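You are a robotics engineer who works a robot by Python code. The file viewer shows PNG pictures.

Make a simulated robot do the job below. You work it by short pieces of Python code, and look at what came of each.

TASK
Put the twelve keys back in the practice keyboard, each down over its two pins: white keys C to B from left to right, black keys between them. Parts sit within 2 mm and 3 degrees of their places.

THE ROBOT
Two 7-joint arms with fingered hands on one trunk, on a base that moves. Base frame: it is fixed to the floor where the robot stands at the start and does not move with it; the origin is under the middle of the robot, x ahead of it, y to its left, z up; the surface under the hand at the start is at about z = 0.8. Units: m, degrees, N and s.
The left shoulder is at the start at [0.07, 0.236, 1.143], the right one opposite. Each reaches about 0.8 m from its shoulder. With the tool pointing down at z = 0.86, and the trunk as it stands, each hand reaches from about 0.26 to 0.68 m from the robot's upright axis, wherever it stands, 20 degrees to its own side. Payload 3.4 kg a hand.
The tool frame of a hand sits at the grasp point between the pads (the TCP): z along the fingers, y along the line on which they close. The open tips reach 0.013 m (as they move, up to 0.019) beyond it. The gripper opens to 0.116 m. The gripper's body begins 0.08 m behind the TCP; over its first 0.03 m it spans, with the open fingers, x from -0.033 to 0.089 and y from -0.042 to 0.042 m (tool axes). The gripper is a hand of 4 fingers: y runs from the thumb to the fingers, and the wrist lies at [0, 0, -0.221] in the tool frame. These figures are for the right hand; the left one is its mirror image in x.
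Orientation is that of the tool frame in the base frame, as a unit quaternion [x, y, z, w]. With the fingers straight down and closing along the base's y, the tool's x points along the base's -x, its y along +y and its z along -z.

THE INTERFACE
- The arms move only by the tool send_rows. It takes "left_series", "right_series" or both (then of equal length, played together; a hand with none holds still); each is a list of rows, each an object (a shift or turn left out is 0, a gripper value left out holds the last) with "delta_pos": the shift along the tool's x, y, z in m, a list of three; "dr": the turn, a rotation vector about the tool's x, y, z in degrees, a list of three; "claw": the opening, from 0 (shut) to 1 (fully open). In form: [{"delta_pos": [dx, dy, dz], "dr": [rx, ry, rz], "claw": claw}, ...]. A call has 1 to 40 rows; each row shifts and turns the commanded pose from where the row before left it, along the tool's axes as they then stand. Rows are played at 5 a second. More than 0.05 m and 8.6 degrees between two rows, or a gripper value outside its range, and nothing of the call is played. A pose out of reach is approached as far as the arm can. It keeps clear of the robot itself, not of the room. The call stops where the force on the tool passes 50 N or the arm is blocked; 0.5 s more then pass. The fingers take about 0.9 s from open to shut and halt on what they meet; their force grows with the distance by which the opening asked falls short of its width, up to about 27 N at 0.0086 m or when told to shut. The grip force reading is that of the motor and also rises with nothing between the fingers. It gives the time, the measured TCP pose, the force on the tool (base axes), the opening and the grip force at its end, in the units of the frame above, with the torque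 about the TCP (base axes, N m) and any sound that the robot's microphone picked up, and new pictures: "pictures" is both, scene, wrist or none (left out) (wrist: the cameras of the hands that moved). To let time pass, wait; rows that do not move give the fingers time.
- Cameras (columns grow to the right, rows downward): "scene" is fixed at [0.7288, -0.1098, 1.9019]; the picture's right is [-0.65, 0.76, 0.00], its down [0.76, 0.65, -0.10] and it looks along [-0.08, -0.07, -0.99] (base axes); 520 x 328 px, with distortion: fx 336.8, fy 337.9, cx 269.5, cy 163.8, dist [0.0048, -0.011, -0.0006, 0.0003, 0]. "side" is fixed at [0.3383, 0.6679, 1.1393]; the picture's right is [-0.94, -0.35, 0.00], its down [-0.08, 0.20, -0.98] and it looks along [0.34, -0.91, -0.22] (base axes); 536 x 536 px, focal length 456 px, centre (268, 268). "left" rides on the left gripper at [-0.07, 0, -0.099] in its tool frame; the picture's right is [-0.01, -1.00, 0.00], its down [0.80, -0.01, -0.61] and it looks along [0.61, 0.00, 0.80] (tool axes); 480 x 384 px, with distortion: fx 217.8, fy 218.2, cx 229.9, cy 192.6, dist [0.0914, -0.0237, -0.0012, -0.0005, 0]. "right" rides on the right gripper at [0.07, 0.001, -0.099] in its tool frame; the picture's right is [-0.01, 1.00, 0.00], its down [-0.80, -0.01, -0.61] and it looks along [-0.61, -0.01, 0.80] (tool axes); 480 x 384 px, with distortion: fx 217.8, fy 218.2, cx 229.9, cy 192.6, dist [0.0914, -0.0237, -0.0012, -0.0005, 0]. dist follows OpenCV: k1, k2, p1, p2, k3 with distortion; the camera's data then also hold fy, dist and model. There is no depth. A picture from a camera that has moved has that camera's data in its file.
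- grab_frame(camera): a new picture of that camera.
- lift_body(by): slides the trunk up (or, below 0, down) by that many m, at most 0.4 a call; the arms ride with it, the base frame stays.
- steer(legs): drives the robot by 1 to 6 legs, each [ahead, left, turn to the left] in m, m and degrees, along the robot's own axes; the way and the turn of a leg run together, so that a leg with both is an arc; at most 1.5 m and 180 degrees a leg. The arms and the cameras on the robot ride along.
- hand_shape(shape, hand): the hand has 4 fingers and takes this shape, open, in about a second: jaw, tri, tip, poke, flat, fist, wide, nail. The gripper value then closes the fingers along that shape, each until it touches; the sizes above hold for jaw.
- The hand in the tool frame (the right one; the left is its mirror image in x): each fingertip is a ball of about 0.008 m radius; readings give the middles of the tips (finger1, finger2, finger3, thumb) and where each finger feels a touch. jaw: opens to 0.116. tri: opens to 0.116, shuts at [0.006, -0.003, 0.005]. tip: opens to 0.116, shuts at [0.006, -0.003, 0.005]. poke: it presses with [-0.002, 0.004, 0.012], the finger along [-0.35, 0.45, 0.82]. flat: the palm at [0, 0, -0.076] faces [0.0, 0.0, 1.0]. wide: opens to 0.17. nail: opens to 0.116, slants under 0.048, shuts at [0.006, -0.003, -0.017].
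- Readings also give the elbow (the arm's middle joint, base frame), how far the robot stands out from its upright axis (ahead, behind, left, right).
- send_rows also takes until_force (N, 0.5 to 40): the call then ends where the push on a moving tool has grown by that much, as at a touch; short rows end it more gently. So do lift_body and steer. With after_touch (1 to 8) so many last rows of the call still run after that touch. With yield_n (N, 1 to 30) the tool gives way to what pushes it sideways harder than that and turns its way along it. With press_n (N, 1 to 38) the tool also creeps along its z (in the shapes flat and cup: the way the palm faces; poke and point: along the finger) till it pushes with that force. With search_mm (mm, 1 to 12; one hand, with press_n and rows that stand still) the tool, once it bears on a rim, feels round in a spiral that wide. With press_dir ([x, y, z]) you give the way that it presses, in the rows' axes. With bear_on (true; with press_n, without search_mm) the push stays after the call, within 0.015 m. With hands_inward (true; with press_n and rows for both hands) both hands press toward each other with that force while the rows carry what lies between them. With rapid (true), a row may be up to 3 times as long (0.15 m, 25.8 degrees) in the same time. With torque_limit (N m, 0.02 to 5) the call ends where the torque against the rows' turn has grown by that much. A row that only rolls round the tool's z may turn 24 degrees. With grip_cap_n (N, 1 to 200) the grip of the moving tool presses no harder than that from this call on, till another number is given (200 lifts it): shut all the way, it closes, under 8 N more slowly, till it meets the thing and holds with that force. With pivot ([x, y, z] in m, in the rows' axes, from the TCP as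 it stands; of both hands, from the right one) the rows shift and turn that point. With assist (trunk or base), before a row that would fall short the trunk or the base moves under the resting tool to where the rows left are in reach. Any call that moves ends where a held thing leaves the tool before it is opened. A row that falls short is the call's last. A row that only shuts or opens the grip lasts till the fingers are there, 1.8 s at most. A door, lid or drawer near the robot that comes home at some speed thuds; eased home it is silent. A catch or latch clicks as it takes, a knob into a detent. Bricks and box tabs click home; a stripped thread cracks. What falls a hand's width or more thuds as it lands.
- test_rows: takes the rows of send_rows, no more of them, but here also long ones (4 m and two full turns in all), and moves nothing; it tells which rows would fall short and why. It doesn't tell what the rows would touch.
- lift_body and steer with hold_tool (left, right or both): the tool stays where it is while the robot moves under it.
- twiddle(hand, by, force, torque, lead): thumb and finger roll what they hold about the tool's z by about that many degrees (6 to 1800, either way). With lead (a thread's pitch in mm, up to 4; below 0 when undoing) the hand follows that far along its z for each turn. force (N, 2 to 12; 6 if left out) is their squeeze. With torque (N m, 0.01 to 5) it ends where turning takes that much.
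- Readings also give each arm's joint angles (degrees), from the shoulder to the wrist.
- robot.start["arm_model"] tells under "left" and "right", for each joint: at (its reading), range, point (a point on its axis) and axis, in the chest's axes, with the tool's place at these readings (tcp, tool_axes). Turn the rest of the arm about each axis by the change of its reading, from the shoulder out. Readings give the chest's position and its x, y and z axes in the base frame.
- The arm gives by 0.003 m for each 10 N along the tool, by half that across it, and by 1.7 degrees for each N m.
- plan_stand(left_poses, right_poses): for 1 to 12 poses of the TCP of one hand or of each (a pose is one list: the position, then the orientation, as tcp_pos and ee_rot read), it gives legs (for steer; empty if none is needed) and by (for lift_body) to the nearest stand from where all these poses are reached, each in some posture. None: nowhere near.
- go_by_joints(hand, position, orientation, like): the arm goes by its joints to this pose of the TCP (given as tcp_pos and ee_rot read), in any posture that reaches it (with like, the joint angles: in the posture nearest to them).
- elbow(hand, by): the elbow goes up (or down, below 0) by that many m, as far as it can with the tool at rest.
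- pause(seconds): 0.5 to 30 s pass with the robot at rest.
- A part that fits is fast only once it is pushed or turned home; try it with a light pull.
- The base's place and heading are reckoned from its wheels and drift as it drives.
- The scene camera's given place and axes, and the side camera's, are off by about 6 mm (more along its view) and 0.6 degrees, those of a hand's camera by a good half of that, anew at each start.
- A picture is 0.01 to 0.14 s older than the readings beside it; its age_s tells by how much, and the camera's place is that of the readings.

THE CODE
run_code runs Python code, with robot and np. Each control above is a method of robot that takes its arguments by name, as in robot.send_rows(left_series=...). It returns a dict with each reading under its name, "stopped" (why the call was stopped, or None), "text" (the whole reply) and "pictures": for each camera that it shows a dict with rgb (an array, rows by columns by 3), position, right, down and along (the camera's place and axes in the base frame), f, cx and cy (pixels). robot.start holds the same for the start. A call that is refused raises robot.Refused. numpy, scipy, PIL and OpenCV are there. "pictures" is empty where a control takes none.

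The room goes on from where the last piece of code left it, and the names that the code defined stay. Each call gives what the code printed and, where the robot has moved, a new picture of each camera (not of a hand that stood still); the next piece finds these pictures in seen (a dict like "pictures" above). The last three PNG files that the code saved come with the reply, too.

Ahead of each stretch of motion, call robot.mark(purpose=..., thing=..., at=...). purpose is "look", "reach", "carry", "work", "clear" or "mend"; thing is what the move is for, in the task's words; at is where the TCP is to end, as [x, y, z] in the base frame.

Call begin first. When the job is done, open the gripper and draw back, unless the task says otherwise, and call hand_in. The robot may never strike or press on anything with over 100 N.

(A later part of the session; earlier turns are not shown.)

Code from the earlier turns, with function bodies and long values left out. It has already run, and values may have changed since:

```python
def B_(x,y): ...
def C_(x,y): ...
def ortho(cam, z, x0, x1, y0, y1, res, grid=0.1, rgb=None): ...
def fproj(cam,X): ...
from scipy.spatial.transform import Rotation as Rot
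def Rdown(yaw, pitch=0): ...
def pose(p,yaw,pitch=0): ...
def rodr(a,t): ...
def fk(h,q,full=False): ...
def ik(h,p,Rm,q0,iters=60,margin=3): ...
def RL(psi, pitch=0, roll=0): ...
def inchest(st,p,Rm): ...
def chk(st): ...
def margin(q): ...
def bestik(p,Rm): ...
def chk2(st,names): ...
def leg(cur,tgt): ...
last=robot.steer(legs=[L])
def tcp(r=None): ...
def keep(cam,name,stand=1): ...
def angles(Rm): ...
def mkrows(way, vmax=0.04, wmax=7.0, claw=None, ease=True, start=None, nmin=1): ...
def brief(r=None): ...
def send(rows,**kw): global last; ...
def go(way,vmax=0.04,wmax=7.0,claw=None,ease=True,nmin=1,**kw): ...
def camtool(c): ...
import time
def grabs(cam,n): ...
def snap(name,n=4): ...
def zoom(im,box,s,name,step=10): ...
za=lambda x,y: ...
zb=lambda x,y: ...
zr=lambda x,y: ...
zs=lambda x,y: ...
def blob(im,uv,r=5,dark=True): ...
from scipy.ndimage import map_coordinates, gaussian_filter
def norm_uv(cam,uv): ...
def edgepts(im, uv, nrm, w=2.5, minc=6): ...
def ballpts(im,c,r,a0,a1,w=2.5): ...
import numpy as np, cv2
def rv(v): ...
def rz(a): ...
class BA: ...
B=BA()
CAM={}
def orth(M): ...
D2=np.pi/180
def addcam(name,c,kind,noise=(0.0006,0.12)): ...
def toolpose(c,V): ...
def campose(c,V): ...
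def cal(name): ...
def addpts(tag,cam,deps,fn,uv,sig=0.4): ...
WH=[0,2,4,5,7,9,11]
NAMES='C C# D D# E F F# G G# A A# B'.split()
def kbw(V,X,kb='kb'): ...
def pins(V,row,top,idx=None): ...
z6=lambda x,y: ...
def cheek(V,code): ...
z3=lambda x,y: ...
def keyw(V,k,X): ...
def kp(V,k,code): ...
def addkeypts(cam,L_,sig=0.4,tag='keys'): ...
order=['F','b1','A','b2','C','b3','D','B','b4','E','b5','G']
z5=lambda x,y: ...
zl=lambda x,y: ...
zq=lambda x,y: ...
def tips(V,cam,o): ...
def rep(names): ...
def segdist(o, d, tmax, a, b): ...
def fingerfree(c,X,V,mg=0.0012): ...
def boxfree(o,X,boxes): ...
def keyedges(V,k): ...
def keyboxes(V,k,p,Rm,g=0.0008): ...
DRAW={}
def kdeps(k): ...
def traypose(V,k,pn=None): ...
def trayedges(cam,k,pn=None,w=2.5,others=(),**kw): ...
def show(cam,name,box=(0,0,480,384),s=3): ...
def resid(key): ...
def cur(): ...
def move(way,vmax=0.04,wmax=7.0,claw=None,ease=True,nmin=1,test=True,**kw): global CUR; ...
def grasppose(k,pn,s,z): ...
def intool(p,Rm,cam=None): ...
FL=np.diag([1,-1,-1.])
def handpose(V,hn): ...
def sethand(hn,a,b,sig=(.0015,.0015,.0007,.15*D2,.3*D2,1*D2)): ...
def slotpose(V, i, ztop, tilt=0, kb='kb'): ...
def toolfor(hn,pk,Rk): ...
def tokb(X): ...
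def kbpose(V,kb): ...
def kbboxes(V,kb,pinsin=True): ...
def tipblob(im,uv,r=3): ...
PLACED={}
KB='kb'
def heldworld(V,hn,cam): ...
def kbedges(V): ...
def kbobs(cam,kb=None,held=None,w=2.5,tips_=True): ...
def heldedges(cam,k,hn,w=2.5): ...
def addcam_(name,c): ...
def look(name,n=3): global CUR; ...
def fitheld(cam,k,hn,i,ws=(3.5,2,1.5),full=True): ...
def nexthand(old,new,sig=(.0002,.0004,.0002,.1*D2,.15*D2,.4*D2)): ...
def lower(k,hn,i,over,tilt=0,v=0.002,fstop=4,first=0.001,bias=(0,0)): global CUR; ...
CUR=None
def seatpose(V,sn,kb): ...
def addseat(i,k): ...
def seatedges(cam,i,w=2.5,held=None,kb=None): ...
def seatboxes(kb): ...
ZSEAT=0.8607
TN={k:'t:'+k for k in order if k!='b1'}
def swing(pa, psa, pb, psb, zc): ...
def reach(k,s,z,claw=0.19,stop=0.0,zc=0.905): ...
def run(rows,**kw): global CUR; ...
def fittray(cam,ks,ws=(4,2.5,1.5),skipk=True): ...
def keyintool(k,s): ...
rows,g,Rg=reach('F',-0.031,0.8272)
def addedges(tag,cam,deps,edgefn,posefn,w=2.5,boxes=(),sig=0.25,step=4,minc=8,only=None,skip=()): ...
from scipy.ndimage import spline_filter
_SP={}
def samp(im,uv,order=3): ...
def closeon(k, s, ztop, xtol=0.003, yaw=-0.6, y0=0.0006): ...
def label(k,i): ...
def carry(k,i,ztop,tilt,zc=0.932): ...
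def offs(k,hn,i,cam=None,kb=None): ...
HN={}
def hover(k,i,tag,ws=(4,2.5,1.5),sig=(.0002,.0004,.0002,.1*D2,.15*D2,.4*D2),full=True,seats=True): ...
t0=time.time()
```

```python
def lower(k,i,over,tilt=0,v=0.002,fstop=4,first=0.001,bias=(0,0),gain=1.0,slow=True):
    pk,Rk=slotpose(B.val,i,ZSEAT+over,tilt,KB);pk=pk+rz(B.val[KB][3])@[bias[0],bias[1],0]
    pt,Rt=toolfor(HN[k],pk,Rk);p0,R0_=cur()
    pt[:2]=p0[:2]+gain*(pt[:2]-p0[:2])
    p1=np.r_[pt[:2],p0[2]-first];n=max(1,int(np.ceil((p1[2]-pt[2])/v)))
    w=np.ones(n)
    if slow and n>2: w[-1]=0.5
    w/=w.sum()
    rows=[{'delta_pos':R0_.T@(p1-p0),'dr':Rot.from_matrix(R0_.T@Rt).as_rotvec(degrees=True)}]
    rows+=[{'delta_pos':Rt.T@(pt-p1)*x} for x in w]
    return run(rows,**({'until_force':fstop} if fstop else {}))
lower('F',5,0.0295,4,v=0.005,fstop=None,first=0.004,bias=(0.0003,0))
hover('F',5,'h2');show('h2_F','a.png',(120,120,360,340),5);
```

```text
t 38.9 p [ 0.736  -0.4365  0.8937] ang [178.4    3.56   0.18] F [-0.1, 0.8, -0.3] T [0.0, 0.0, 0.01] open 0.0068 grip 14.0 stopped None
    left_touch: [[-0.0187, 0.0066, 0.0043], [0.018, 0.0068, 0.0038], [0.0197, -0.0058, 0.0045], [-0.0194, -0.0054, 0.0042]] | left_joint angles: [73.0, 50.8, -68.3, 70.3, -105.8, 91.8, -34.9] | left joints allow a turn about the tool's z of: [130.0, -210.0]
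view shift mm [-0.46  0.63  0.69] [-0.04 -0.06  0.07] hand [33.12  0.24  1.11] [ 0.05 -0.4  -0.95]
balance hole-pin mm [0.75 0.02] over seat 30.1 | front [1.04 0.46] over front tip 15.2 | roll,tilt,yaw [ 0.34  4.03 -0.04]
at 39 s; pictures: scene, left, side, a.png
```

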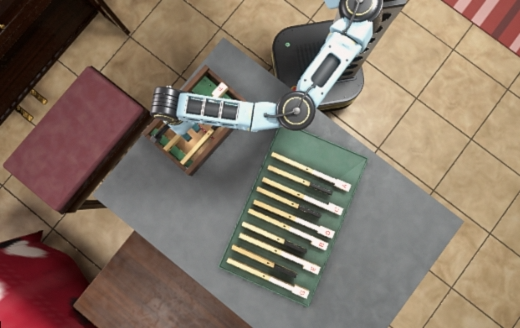

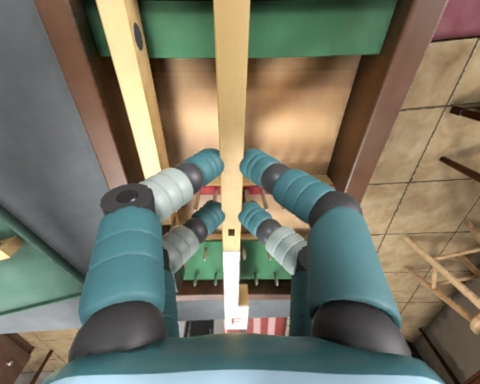

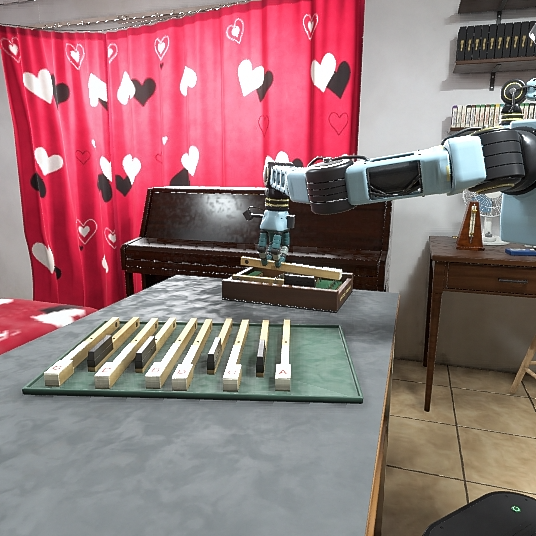

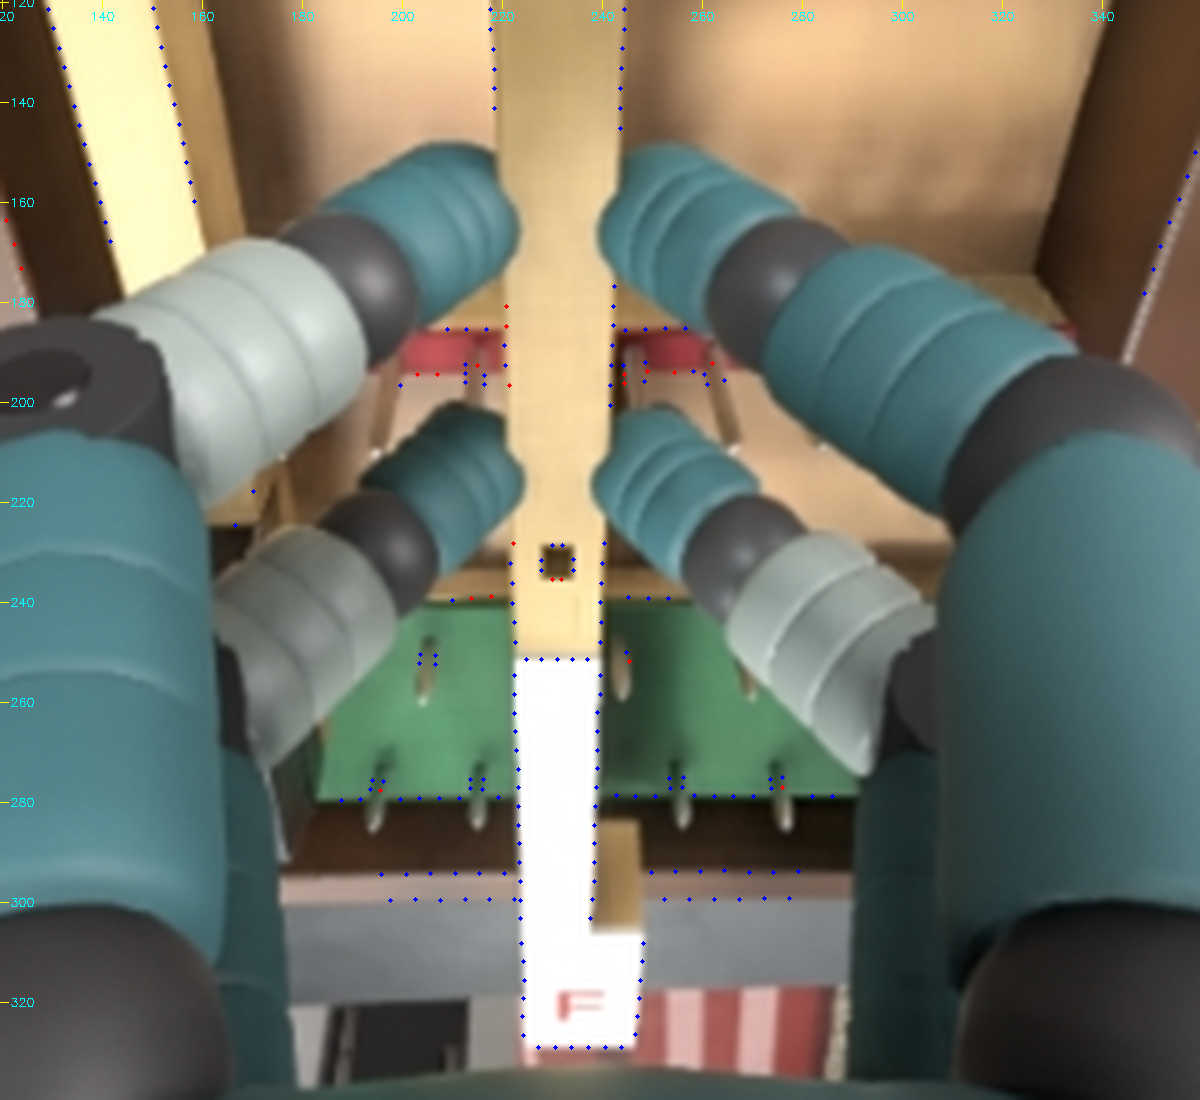

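```python
def layout(V):
    p=V['p7'][0];Y=np.r_[3.5*p-(np.arange(5)+.5)*0.6*p,0.5*p-(np.arange(7)+.5)*4*p/7]
    return (V['pinY']-Y)/0.0001
B.add('layout',['pinY','p7'],layout,False)
for j,k in enumerate('CDEFGAB'):
    B.add('ho/'+k,['pinY','p7','ho:'+k],lambda V,j=j,k=k:np.array([(V['pinY'][WH[j]]-(3-j)*V['p7'][0]-V['ho:'+k][0])/0.00008]),False)
print([round(B.val['ho:'+k][0],5) for k in 'CDEFGAB'],B.val['pinY'],B.val['p7'])
for j,k in enumerate('CDEFGAB'):
    B.val['ho:'+k][0]=B.val['pinY'][WH[j]]-(3-j)*B.val['p7'][0];B.pri['ho:'+k][1][:]=0.01
B.solve(iters=3);print([round(B.val['ho:'+k][0],5) for k in 'CDEFGAB'],B.val['pinY'],B.val['p7']);offs('F',HN['F'],5)
def insert(k,i,frames,v=0.002,fstop=3,first=0.001,bias=(0.0003,0),gain=0.7):
    # frames: (over, tilt) that the key passes on its way down
    p0,R0_=cur();hn=HN[k];a,b=handpose(B.val,hn)
    pk0,Rk0=heldworld(B.val,hn,CUR);H=B.val['kdim'][6]
    o0=(pk0+Rk0@[0,0,-H])[2]+H-ZSEAT
    def tp(o,t):
        pk,Rk=slotpose(B.val,i,ZSEAT+o,t,KB);return toolfor(hn,pk+rz(B.val[KB][3])@[bias[0],bias[1],0],Rk)
    seq=[(o0-first,frames[0][1])]
    for (o,t) in frames:
        oa,ta=seq[-1];n=max(1,int(np.ceil(abs(oa-o)/v)));seq+=[(oa+(o-oa)*(j+1)/n,ta+(t-ta)*(j+1)/n) for j in range(n)]
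    pf,Rf=tp(o0,frames[0][1]);keepoff=(1-gain)*np.r_[(p0-pf)[:2],0]
    rows=[];pp,RR=p0,R0_
    for o,t in seq:
        pn,Rn=tp(o,t);pn=pn+keepoff
        rows.append({'delta_pos':RR.T@(pn-pp),'dr':Rot.from_matrix(RR.T@Rn).as_rotvec(degrees=True)});pp,RR=pn,Rn
    return run(rows,until_force=fstop)
insert('F',5,[(0.009,4),(0.0,0.2),(-0.001,0.2)])
hover('F',5,'h3',sig=(.0003,.0005,.0005,.1*D2,.7*D2,.5*D2));zoom(CAM['h3_F']['rgb'],(160,150,310,335),6,'a.png');
```

```text
[np.float64(0.0047), np.float64(-3e-05), np.float64(-0.00461), np.float64(0.00497), np.float64(0.00167), np.float64(-0.00176), np.float64(-0.00504)] [ 0.0751  0.061   0.0469  0.0329  0.0191  0.0054 -0.0084 -0.0218 -0.0351 -0.0484 -0.0621 -0.0759] [0.0235]
[np.float64(0.00465), np.float64(-3e-05), np.float64(-0.00456), np.float64(0.005), np.float64(0.00166), np.float64(-0.00169), np.float64(-0.0051)] [ 0.0751  0.061   0.0469  0.0329  0.0189  0.0051 -0.0084 -0.0218 -0.0352 -0.0486 -0.0621 -0.0756] [0.0235]
balance hole-pin mm [0.69 0.27] over seat 30.0 | front [0.99 0.4 ] over front tip 15.3 | roll,tilt,yaw [ 0.32  4.02 -0.04]
t 42.8 p [ 0.7395 -0.4372  0.8623] ang [178.97  -0.23  -0.34] F [-0.4, 0.5, -0.7] T [0.06, -0.02, -0.03] open 0.0066 grip 14.1 stopped None
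    left_touch: [[-0.0189, 0.0069, 0.0048], [0.019, 0.0066, 0.004], [0.0186, -0.0064, 0.0039], [-0.0189, -0.0052, 0.0049]] | left_joint angles: [71.2, 47.2, -68.8, 62.5, -104.5, 90.6, -38.3] | left joints allow a turn about the tool's z of: [130.0, -210.0]
view shift mm [0.05 0.23 0.34] [0.01 0.07 0.08] hand [33.06  0.22  0.93] [ 0.09 -0.5  -0.64]
balance hole-pin mm [ 0.07 -0.07] over seat 1.1 | front [ 0.08 -0.22] over front tip -5.5 | roll,tilt,yaw [-0.15  0.21  0.1 ]
at 43 s; pictures: scene, left, side, a.png
```

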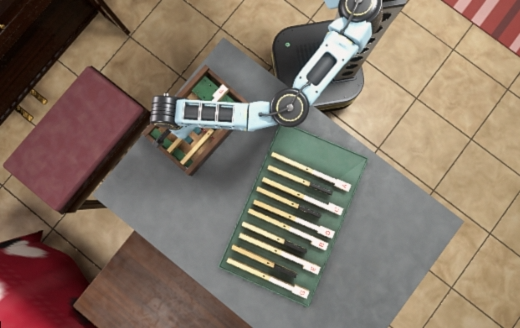

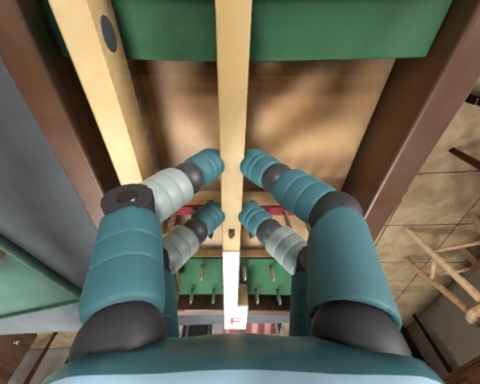

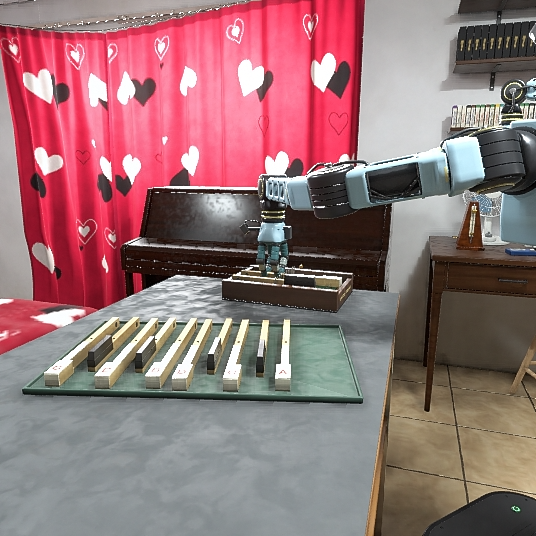

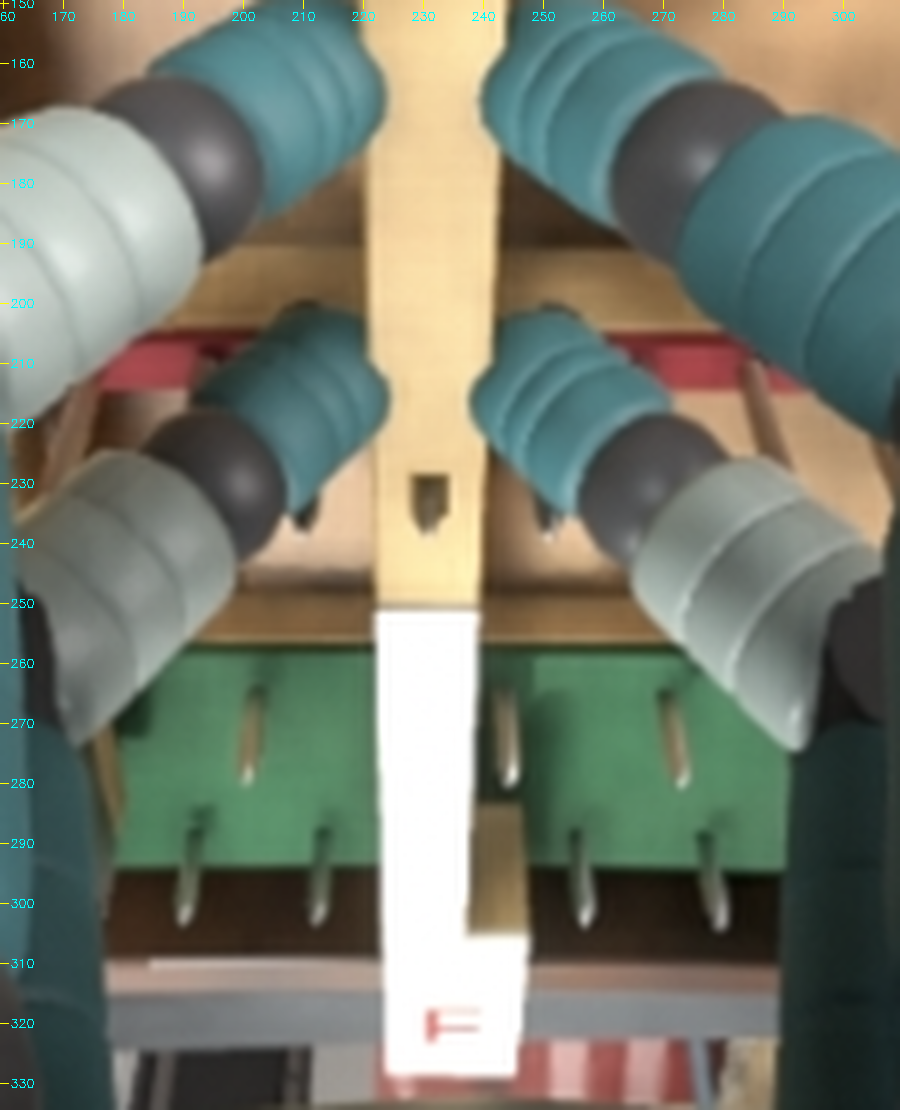

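```python
def seatinfo(i):
    k=PLACED[i];V=B.val;s=V['s:%d'%i];Rm=rz(np.pi)@rv(s[3:]);H=V['kdim'][6]
    if k[0]=='b': f=s[:3]+Rm@[V['kd'][1],0,-H];pf=[-V['kd'][1],V['pinY'][i]]
    else: f=s[:3]+Rm@[V['kd'][0],V['ho:'+k][0],-H];pf=[-V['kd'][0],(3-WH.index(i))*V['p7'][0]]
    print('%-2s hole x,y,z mm'%NAMES[i],np.round((s[:3]-[0,V['pinY'][i],ZSEAT])*1e3,2),'front y %.2f'%((f[1]-pf[1])*1e3),'roll,tilt,yaw',np.round(np.degrees(s[3:]),2))
def release(k,i,claw=0.15,rows=None):
    p0,_=cur()
    robot.mark(purpose='clear',thing=label(k,i),at=[float(p0[0]),float(p0[1]),float(p0[2]+0.02)])
    run(rows or [{'claw':claw}])
    cam='r_'+k;look(cam);B.val['zseat'][0]=ZSEAT;addseat(i,k)
    for w in (3.5,2,1.5):
        kbobs(cam,w=w)
        for j in (PLACED if w<3 else [i]): seatedges(cam,j,w)
        B.solve(free=['v:'+cam]+['s:%d'%j for j in (PLACED if w<3 else [i])],iters=4)
    resid(cam+'/S%d.'%i);seatinfo(i)
release('F',5)
zoom(CAM['r_F']['rgb'],(160,150,310,335),6,'a.png')
ks=[k for k in order if k in TN]
for a,b in zip(ks,ks[1:]):
    p,Rm=traypose(B.val,a,TN[a]);q,Rq=traypose(B.val,b,TN[b]);print(a,b,np.round((Rm.T@(q+Rq@[-.03,0,0]-p))[:2]*1e3,1),round(np.degrees(B.val[TN[b]][2]),1))
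```

```text
t 43.8 p [ 0.7394 -0.4373  0.8623] ang [178.97  -0.23  -0.34] F [1.6, -0.8, 0.0] T [0.05, -0.02, 0.03] open 0.0168 grip 0.0 stopped None
    left_mean force: [-0.12, 0.31, -0.04] | left_joint angles: [71.2, 47.2, -68.9, 62.5, -104.5, 90.6, -38.3] | left joints allow a turn about the tool's z of: [130.0, -210.0]
r_F/S5. sl:-0.05/0.35(60) sr:0.06/0.12(62) o2:-0.31/0.01(2) o3:-0.56/0.08(2) wb:0.20/0.04(5) il:0.08/0.13(14) ir:-0.06/0.15(14) hl:0.16/0.13(6) hr:-0.01/0.15(6) hf:-0.05/0.02(6)
F  hole x,y,z mm [-1.39 -0.27 -0.43] front y -0.50 roll,tilt,yaw [-0.03 -0.16  0.14]
A b2 [-23.9 -41.8] 108.2
b2 C [-30.8 -43.4] 107.5
C b3 [-35.3 -34.6] 107.3
b3 D [-22.3 -39.6] 108.3
D B [-34.8 -33.6] 107.3
B b4 [-31.8 -45.4] 107.4
b4 E [-23.7 -34.9] 108.3
E b5 [-37.7 -42.8] 106.6
b5 G [-25.9 -41.7] 107.7
at 44 s; pictures: scene, left, side, a.png
```

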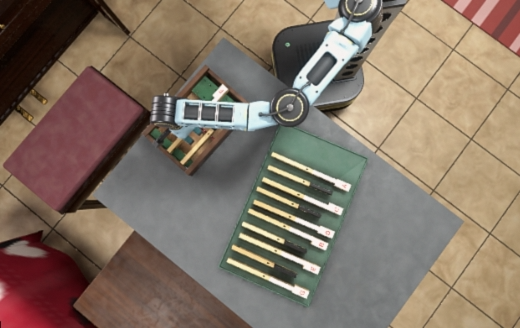

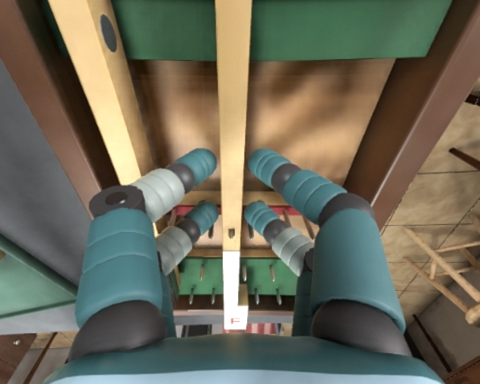

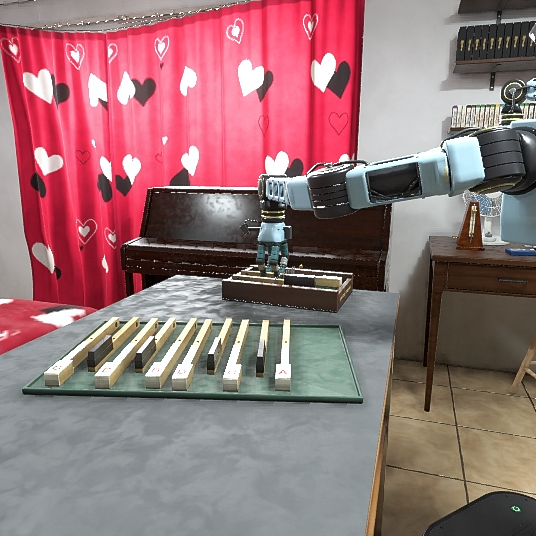

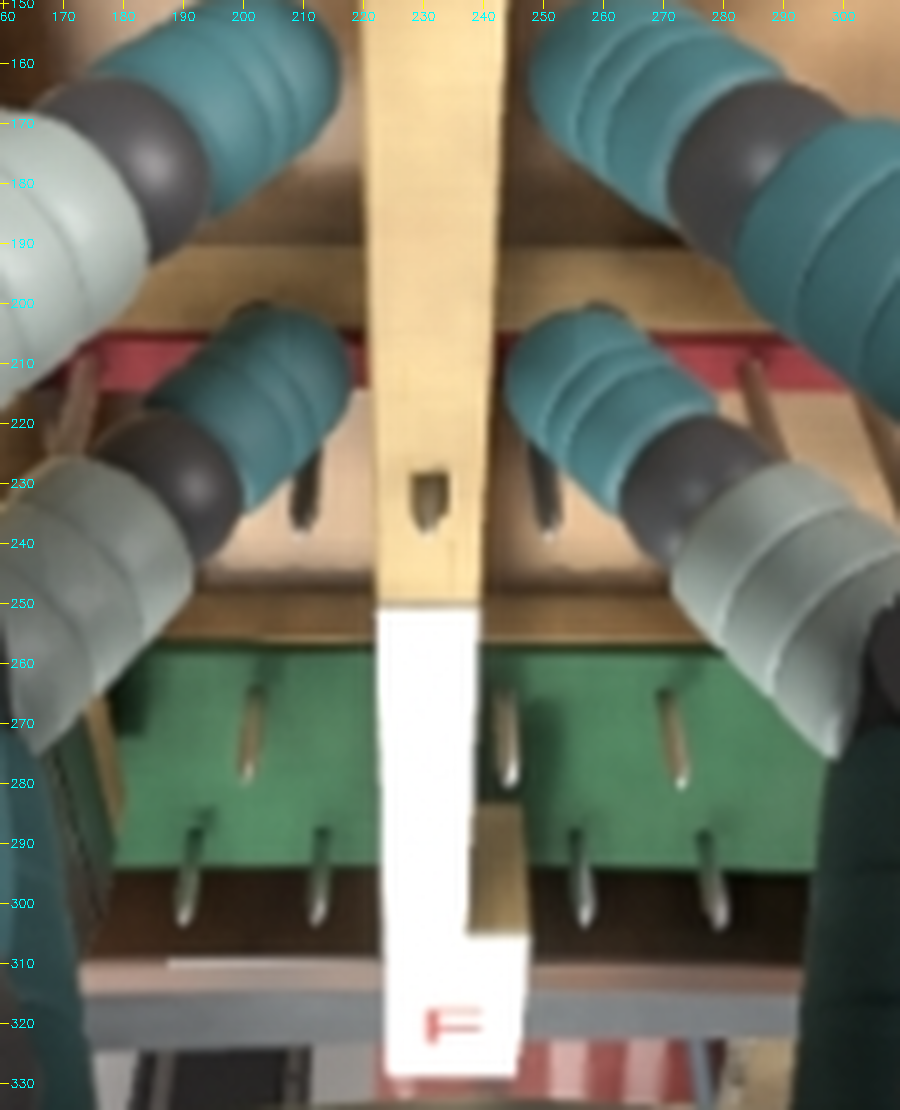

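```python
rows,g,Rg=reach('A',-0.031,0.8272,claw=0.195)
run(rows)
look('g_A');fittray('g_A',['A','b2','C']);resid('g_A/Et:A.');g,e=keyintool('A',-0.031);show('g_A','a.png',s=2);
```

```text
t 47.7 p [ 0.5936 -0.1042  0.8255] ang [106.83   0.18  -0.14] F [1.2, 0.3, -0.1] T [-0.02, 0.02, 0.03] open 0.0224 grip 0.0 stopped None
    left_joint angles: [60.9, 117.2, -90.1, 113.5, -88.0, 60.7, -127.4] | left joints allow a turn about the tool's z of: [40.0, -300.0]
g_A/Et:A. sl:0.01/0.10(62) sr:0.04/0.14(62) o1:0.03/0.02(2) o2:-0.14/0.17(2) o3:-0.07/0.01(2) o4:-0.27/0.02(2) wb:0.58/0.14(5) il:0.22/0.09(14) ir:-0.03/0.14(14) hl:-0.17/0.03(6) hr:0.02/0.12(6) hf:-0.04/0.16(6)
A grip point in tool mm [ 1.41 -2.28  1.22] rot [-0.28  0.09 -0.25]
at 48 s; pictures: scene, left, side, a.png
```

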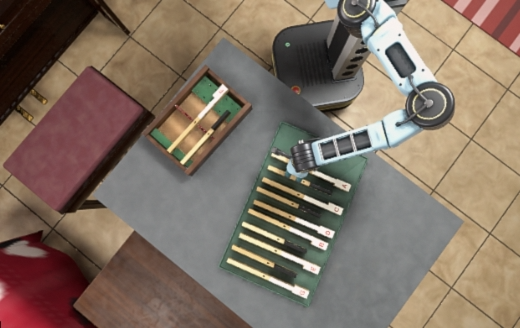

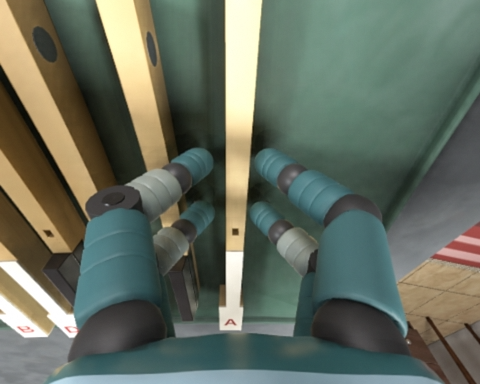

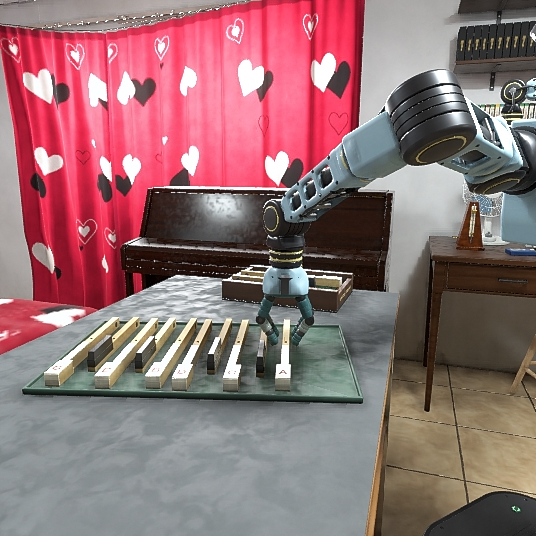

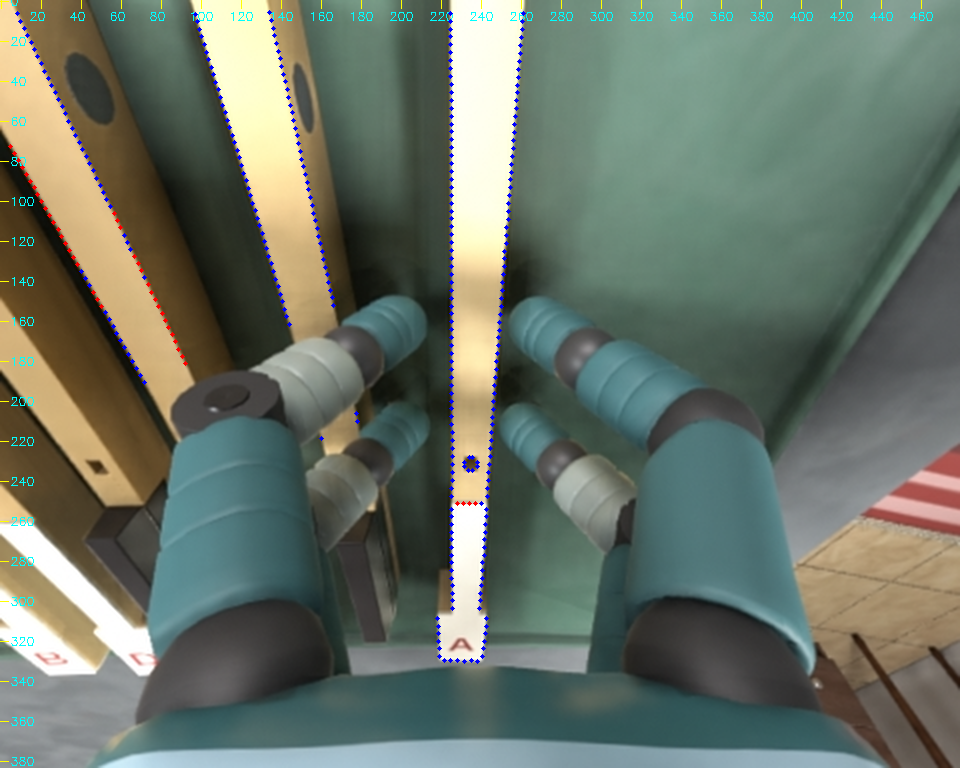

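```python
for k in order: B.par('kw:'+k,0.0,0.0004 if k in 'CDE' else 0.00005)
_ke=keyedges
def keyedges(V,k):
    E=_ke(V,k);d=V['kw:'+k][0]/2
    for n,s in(('sl',-1),('sr',1),('il',-1),('ir',1)):
        if n in E: a,b=E[n];E[n]=([a[0],a[1]+s*d,a[2]],[b[0],b[1]+s*d,b[2]])
    return E
def kdeps(k): return ['kdim','hdim','kw:'+k]+(['bdim'] if k[0]=='b' else ['ho:'+k,'wi'])
def fittray(cam,ks,ws=(4,2.5,1.5)):
    for w in ws:
        for k in ks: trayedges(cam,k,TN[k],w=w,others=[TN[o][2:] for o in TN if o!=k and abs(order.index(o)-order.index(k))<=2],skip=('kl','kr'))
        B.solve(free=['v:'+cam]+[TN[k] for k in ks]+['kw:'+k for k in ks],iters=5)
fittray('g_A',['A','b2','C','b3']);resid('g_A/Et:C.');print(B.val['kw:C'])
closeon('A',-0.031,0.0015,yaw=-0.8)
assert len(last.get('left_touch',[]))==4
carry('A',9,0.906,4)
hover('A',9,'h1');show('h1_A','a.png');
```

```text
g_A/Et:C. sl:0.01/0.08(35) sr:-0.02/0.06(50)
[0.0007]
A grip point in tool mm [ 1.46 -2.28  1.25] rot [-0.    0.09 -0.26]
t 49.1 p [ 0.5933 -0.105   0.8244] ang [106.42   0.09  -0.07] F [-0.1, 0.4, 0.5] T [-0.03, -0.01, -0.01] open 0.0089 grip 13.5 stopped None
    left_touch: [[-0.0186, 0.0059, 0.0052], [0.0189, 0.0064, 0.0036], [0.019, -0.0068, 0.0034], [-0.0197, -0.0051, 0.0039]] | left_joint angles: [60.8, 117.4, -90.3, 114.0, -88.2, 60.4, -127.6] | left joints allow a turn about the tool's z of: [40.0, -300.0]
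c_A/Et:A@c. sl:0.02/0.09(50) sr:-0.03/0.13(50) o1:-0.03/0.01(2) o2:-0.03/0.04(2) o3:-0.21/0.02(2) o4:-0.37/0.03(2) wb:0.43/0.22(5) il:-0.00/0.12(14) ir:-0.01/0.09(14) hl:-0.12/0.20(6) hr:0.11/0.07(6)
A grip point in tool mm [ 1.68  0.03 -0.01] rot [-0.02  0.07 -0.41]
h:A [ 0.0327 -0.0002 -0.    ] [-0.0191  0.071  -0.4063]
t 53.3 p [ 0.7357 -0.4883  0.9088] ang [178.97   4.24  -0.04] F [-0.3, 0.5, -0.4] T [0.01, -0.01, -0.02] open 0.0083 grip 14.3 stopped None
    left_touch: [[-0.0186, 0.0069, 0.0047], [0.018, 0.0064, 0.0039], [0.0197, -0.0062, 0.004], [-0.0192, -0.0073, 0.0037]] | left_joint angles: [74.7, 40.2, -65.0, 61.8, -111.1, 95.0, -33.8] | left joints allow a turn about the tool's z of: [140.0, -210.0]
view shift mm [0.21 0.88 0.09] [ 0.02 -0.08  0.06] hand [32.17 -0.06 -0.2 ] [-0.02  0.47 -0.28]
balance hole-pin mm [0.22 1.48] over seat 46.7 | front [0.51 2.22] over front tip 32.7 | roll,tilt,yaw [ 0.02  3.84 -0.33]
at 53 s; pictures: scene, left, side, a.png
```

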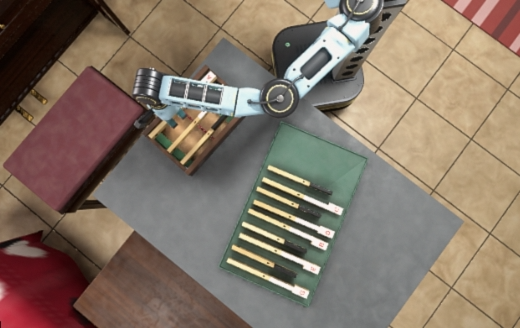

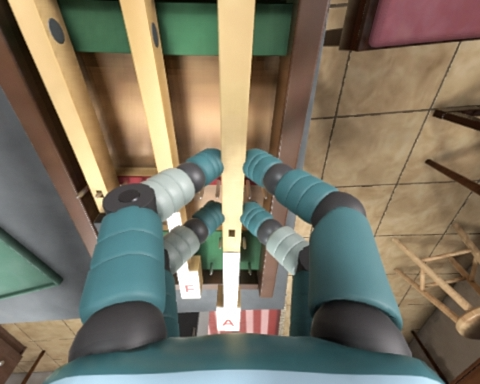

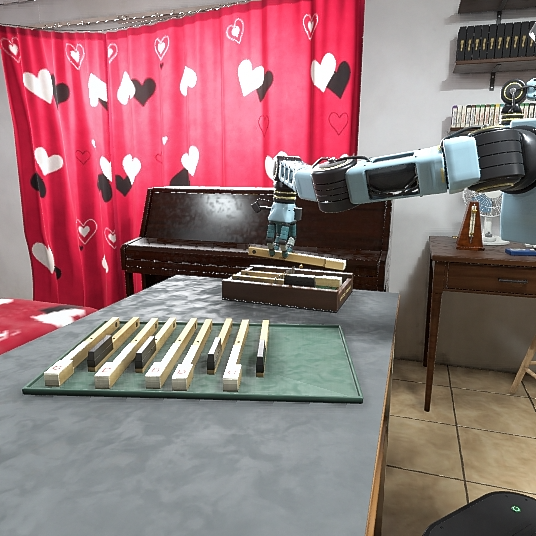

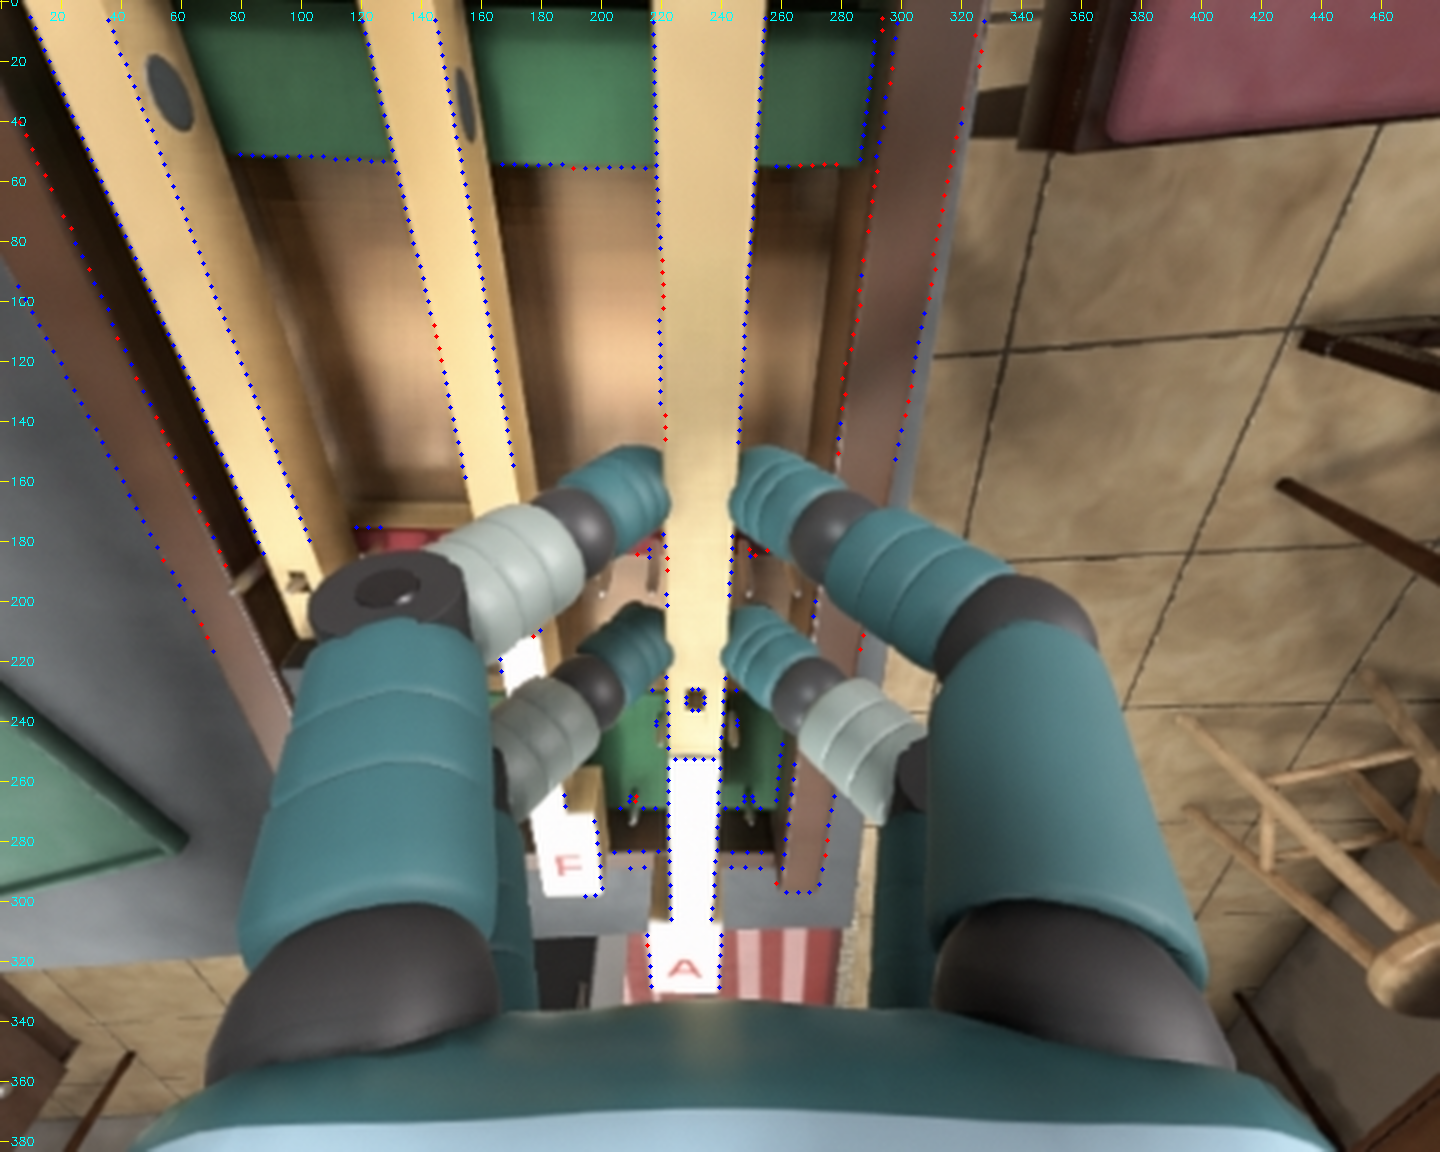

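```python
_src=None
import types
def _patch():
    co=addedges.__code__
    cs=[]
    for c in co.co_consts:
        if isinstance(c,types.CodeType) and 331 in c.co_consts: c=c.replace(co_consts=tuple(333 if x==331 else x for x in c.co_consts))
        cs.append(c)
    addedges.__code__=co.replace(co_consts=tuple(cs))
_patch()
for w in(2.5,1.5):
    heldedges('h1_A','A','h:A',w);trayedges('c_A','A','t:A@c',w=w,skip=('kl','kr'));B.solve(iters=2)
resid('h1_A/H.');resid('c_A/Et:A@c.');print(B.val['h:A'][:3],np.degrees(B.val['h:A'][3:]));offs('A','h:A',9)
lower('A',9,0.0295,4,v=0.005,fstop=None,first=0.004,bias=(0.0003,0))
hover('A',9,'h2');
```

```text
h1_A/H. sl:0.08/0.48(49) sr:0.00/0.14(50) o1:-0.09/0.00(2) o2:0.11/0.02(2) o3:-0.08/0.02(2) o4:-0.44/0.09(2) wb:0.16/0.01(5) il:-0.12/0.15(14) ir:0.02/0.17(14) hl:0.18/0.22(6) hr:-0.02/0.15(6) hf:-0.01/0.06(6)
c_A/Et:A@c. sl:0.03/0.09(50) sr:-0.03/0.14(50) o1:-0.02/0.01(2) o2:-0.02/0.04(2) o3:-0.17/0.02(2) o4:-0.34/0.02(2) wb:0.36/0.22(5) il:-0.01/0.12(14) ir:0.01/0.09(14) hl:-0.12/0.18(6) hr:0.09/0.07(6) hf:0.03/0.24(6)
[ 0.0324 -0.0001 -0.0002] [-0.0119 -0.2769 -0.2969]
balance hole-pin mm [0.25 1.47] over seat 46.7 | front [0.65 2.17] over front tip 31.0 | roll,tilt,yaw [ 0.04  4.59 -0.31]
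t 54.6 p [ 0.7371 -0.492   0.8908] ang [179.42   3.44  -0.25] F [-0.3, 0.5, -1.0] T [0.03, -0.05, 0.0] open 0.0084 grip 13.5 stopped None
    left_touch: [[-0.0187, 0.0059, 0.0058], [0.0189, 0.0057, 0.0043], [0.0193, -0.0059, 0.0047], [-0.0194, -0.0056, 0.004]] | left_joint angles: [73.6, 38.9, -65.5, 59.3, -111.2, 93.3, -34.1] | left joints allow a turn about the tool's z of: [140.0, -210.0]
view shift mm [-0.05  0.04  0.86] [-0.09 -0.09 -0.03] hand [32.15 -0.1  -0.33] [-0.  -0.3 -0.3]
balance hole-pin mm [ 0.25 -1.68] over seat 29.3 | front [ 0.53 -1.95] over front tip 15.4 | roll,tilt,yaw [-0.05  3.88  0.15]
at 55 s; pictures: scene, left, side
```

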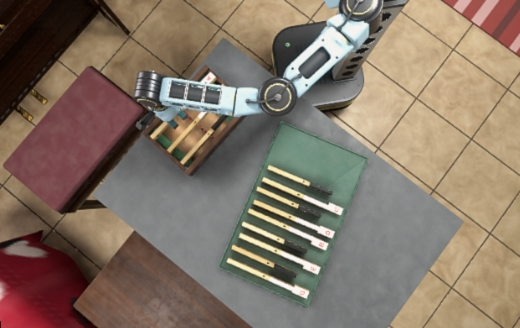

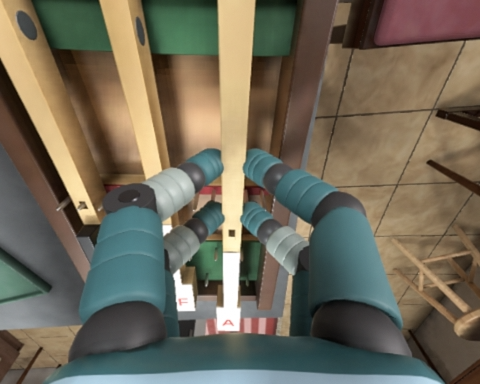

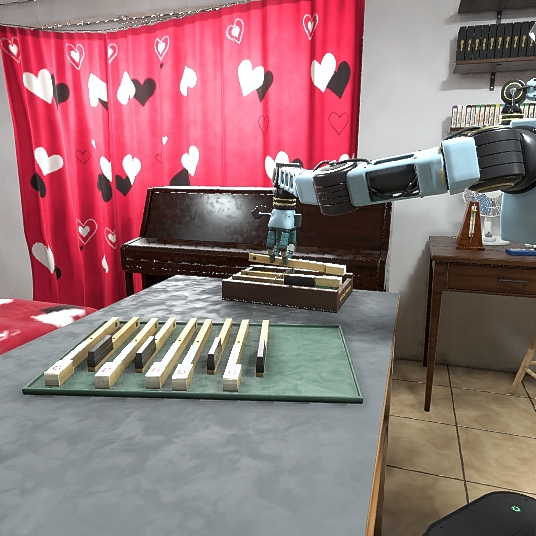

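```python
print(last['chest position'],last['chest axes'])
insert('A',9,[(0.0275,4),(0.018,4)],gain=0.8,first=0.0005)
print(last['chest position'],last['chest axes'])
hover('A',9,'h3');
```

```text
[0.06, -0.3639, 1.1489] [[0.7678, -0.6407, -0.0027], [0.6407, 0.7678, 0.0], [0.0021, -0.0017, 1.0]]
t 56.9 p [ 0.7362 -0.4888  0.8793] ang [179.42   3.44  -0.25] F [-0.1, -1.2, -0.3] T [0.01, 0.01, 0.0] open 0.0088 grip 14.1 stopped None
    left_touch: [[-0.0192, 0.006, 0.0053], [0.0188, 0.0054, 0.0039], [0.0182, -0.006, 0.0033], [-0.0192, -0.005, 0.0045]] | left_joint angles: [72.3, 39.3, -65.7, 59.5, -111.3, 91.9, -34.1] | left joints allow a turn about the tool's z of: [140.0, -210.0]
[0.0601, -0.364, 1.1489] [[0.7677, -0.6408, -0.0028], [0.6408, 0.7677, 0.0], [0.0021, -0.0018, 1.0]]
view shift mm [ 0.19 -0.09  0.25] [-0.15 -0.06 -0.05] hand [31.99 -0.25 -0.41] [ 0.   -0.33 -0.37]
balance hole-pin mm [0.22 0.52] over seat 17.8 | front [0.5  0.02] over front tip 3.8 | roll,tilt,yaw [-0.04  3.9   0.26]
at 57 s; pictures: scene, left, side
```

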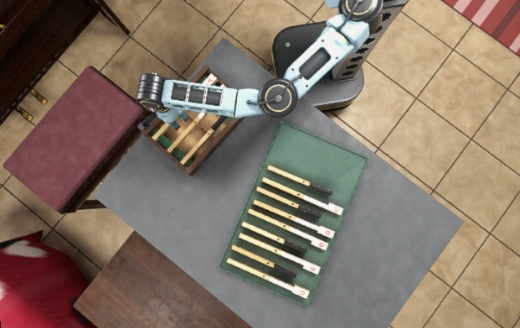

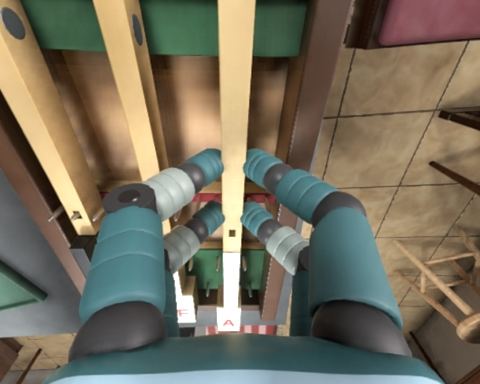

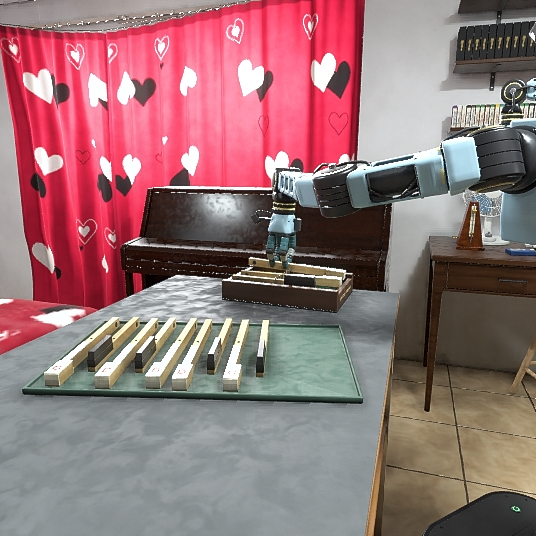

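```python
insert('A',9,[(0.009,4),(0.0,0.2),(-0.0005,0.2)],gain=0.3)
a,f,o=hover('A',9,'h4',sig=(.0003,.0005,.0005,.1*D2,.7*D2,.5*D2),full=False)
if o<0.002 and np.abs(f).max()<0.0015:
    release('A',9);zoom(CAM['r_A']['rgb'],(160,150,310,335),5,'a.png')
```

```text
t 59.4 p [ 0.7382 -0.4894  0.86  ] ang [179.08   0.12   0.11] F [-0.2, -1.8, 0.1] T [-0.02, -0.01, 0.04] open 0.0088 grip 13.9 stopped None
    left_touch: [[-0.0185, 0.0063, 0.0045], [0.0193, 0.006, 0.0034], [0.0185, -0.0075, 0.0043], [-0.0185, -0.0064, 0.0041]] | left_joint angles: [71.8, 36.3, -65.6, 52.1, -109.7, 91.0, -38.5] | left joints allow a turn about the tool's z of: [130.0, -210.0]
view shift mm [ 0.08  0.15 -0.04] [ 0.03 -0.08  0.14] hand [31.99 -0.67 -0.58] [ 0.   -0.07 -0.63]
balance hole-pin mm [0.73 0.21] over seat 0.4 | front [ 0.72 -0.53] over front tip -5.7 | roll,tilt,yaw [0.13 0.22 0.37]
t 60.8 p [ 0.7386 -0.4879  0.8589] ang [179.08   0.12   0.23] F [-0.8, 0.3, 0.6] T [-0.04, 0.01, -0.01] open 0.0169 grip 0.0 stopped None
    left_mean force: [0.02, -0.52, 0.28] | left_joint angles: [71.7, 36.3, -65.6, 52.0, -109.7, 90.9, -38.6] | left joints allow a turn about the tool's z of: [130.0, -210.0]
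r_A/S9. sl:-0.07/0.18(62) sr:0.03/0.15(56) o1:-0.20/0.00(2) o3:-0.31/0.01(2) wb:0.10/0.09(5) il:0.10/0.17(14) ir:-0.02/0.16(14) hl:0.06/0.25(6) hr:-0.11/0.14(6) hf:-0.05/0.03(6)
A  hole x,y,z mm [0.47 0.31 0.02] front y -0.53 roll,tilt,yaw [0.04 0.06 0.41]
at 61 s; pictures: scene, left, side, a.png
```

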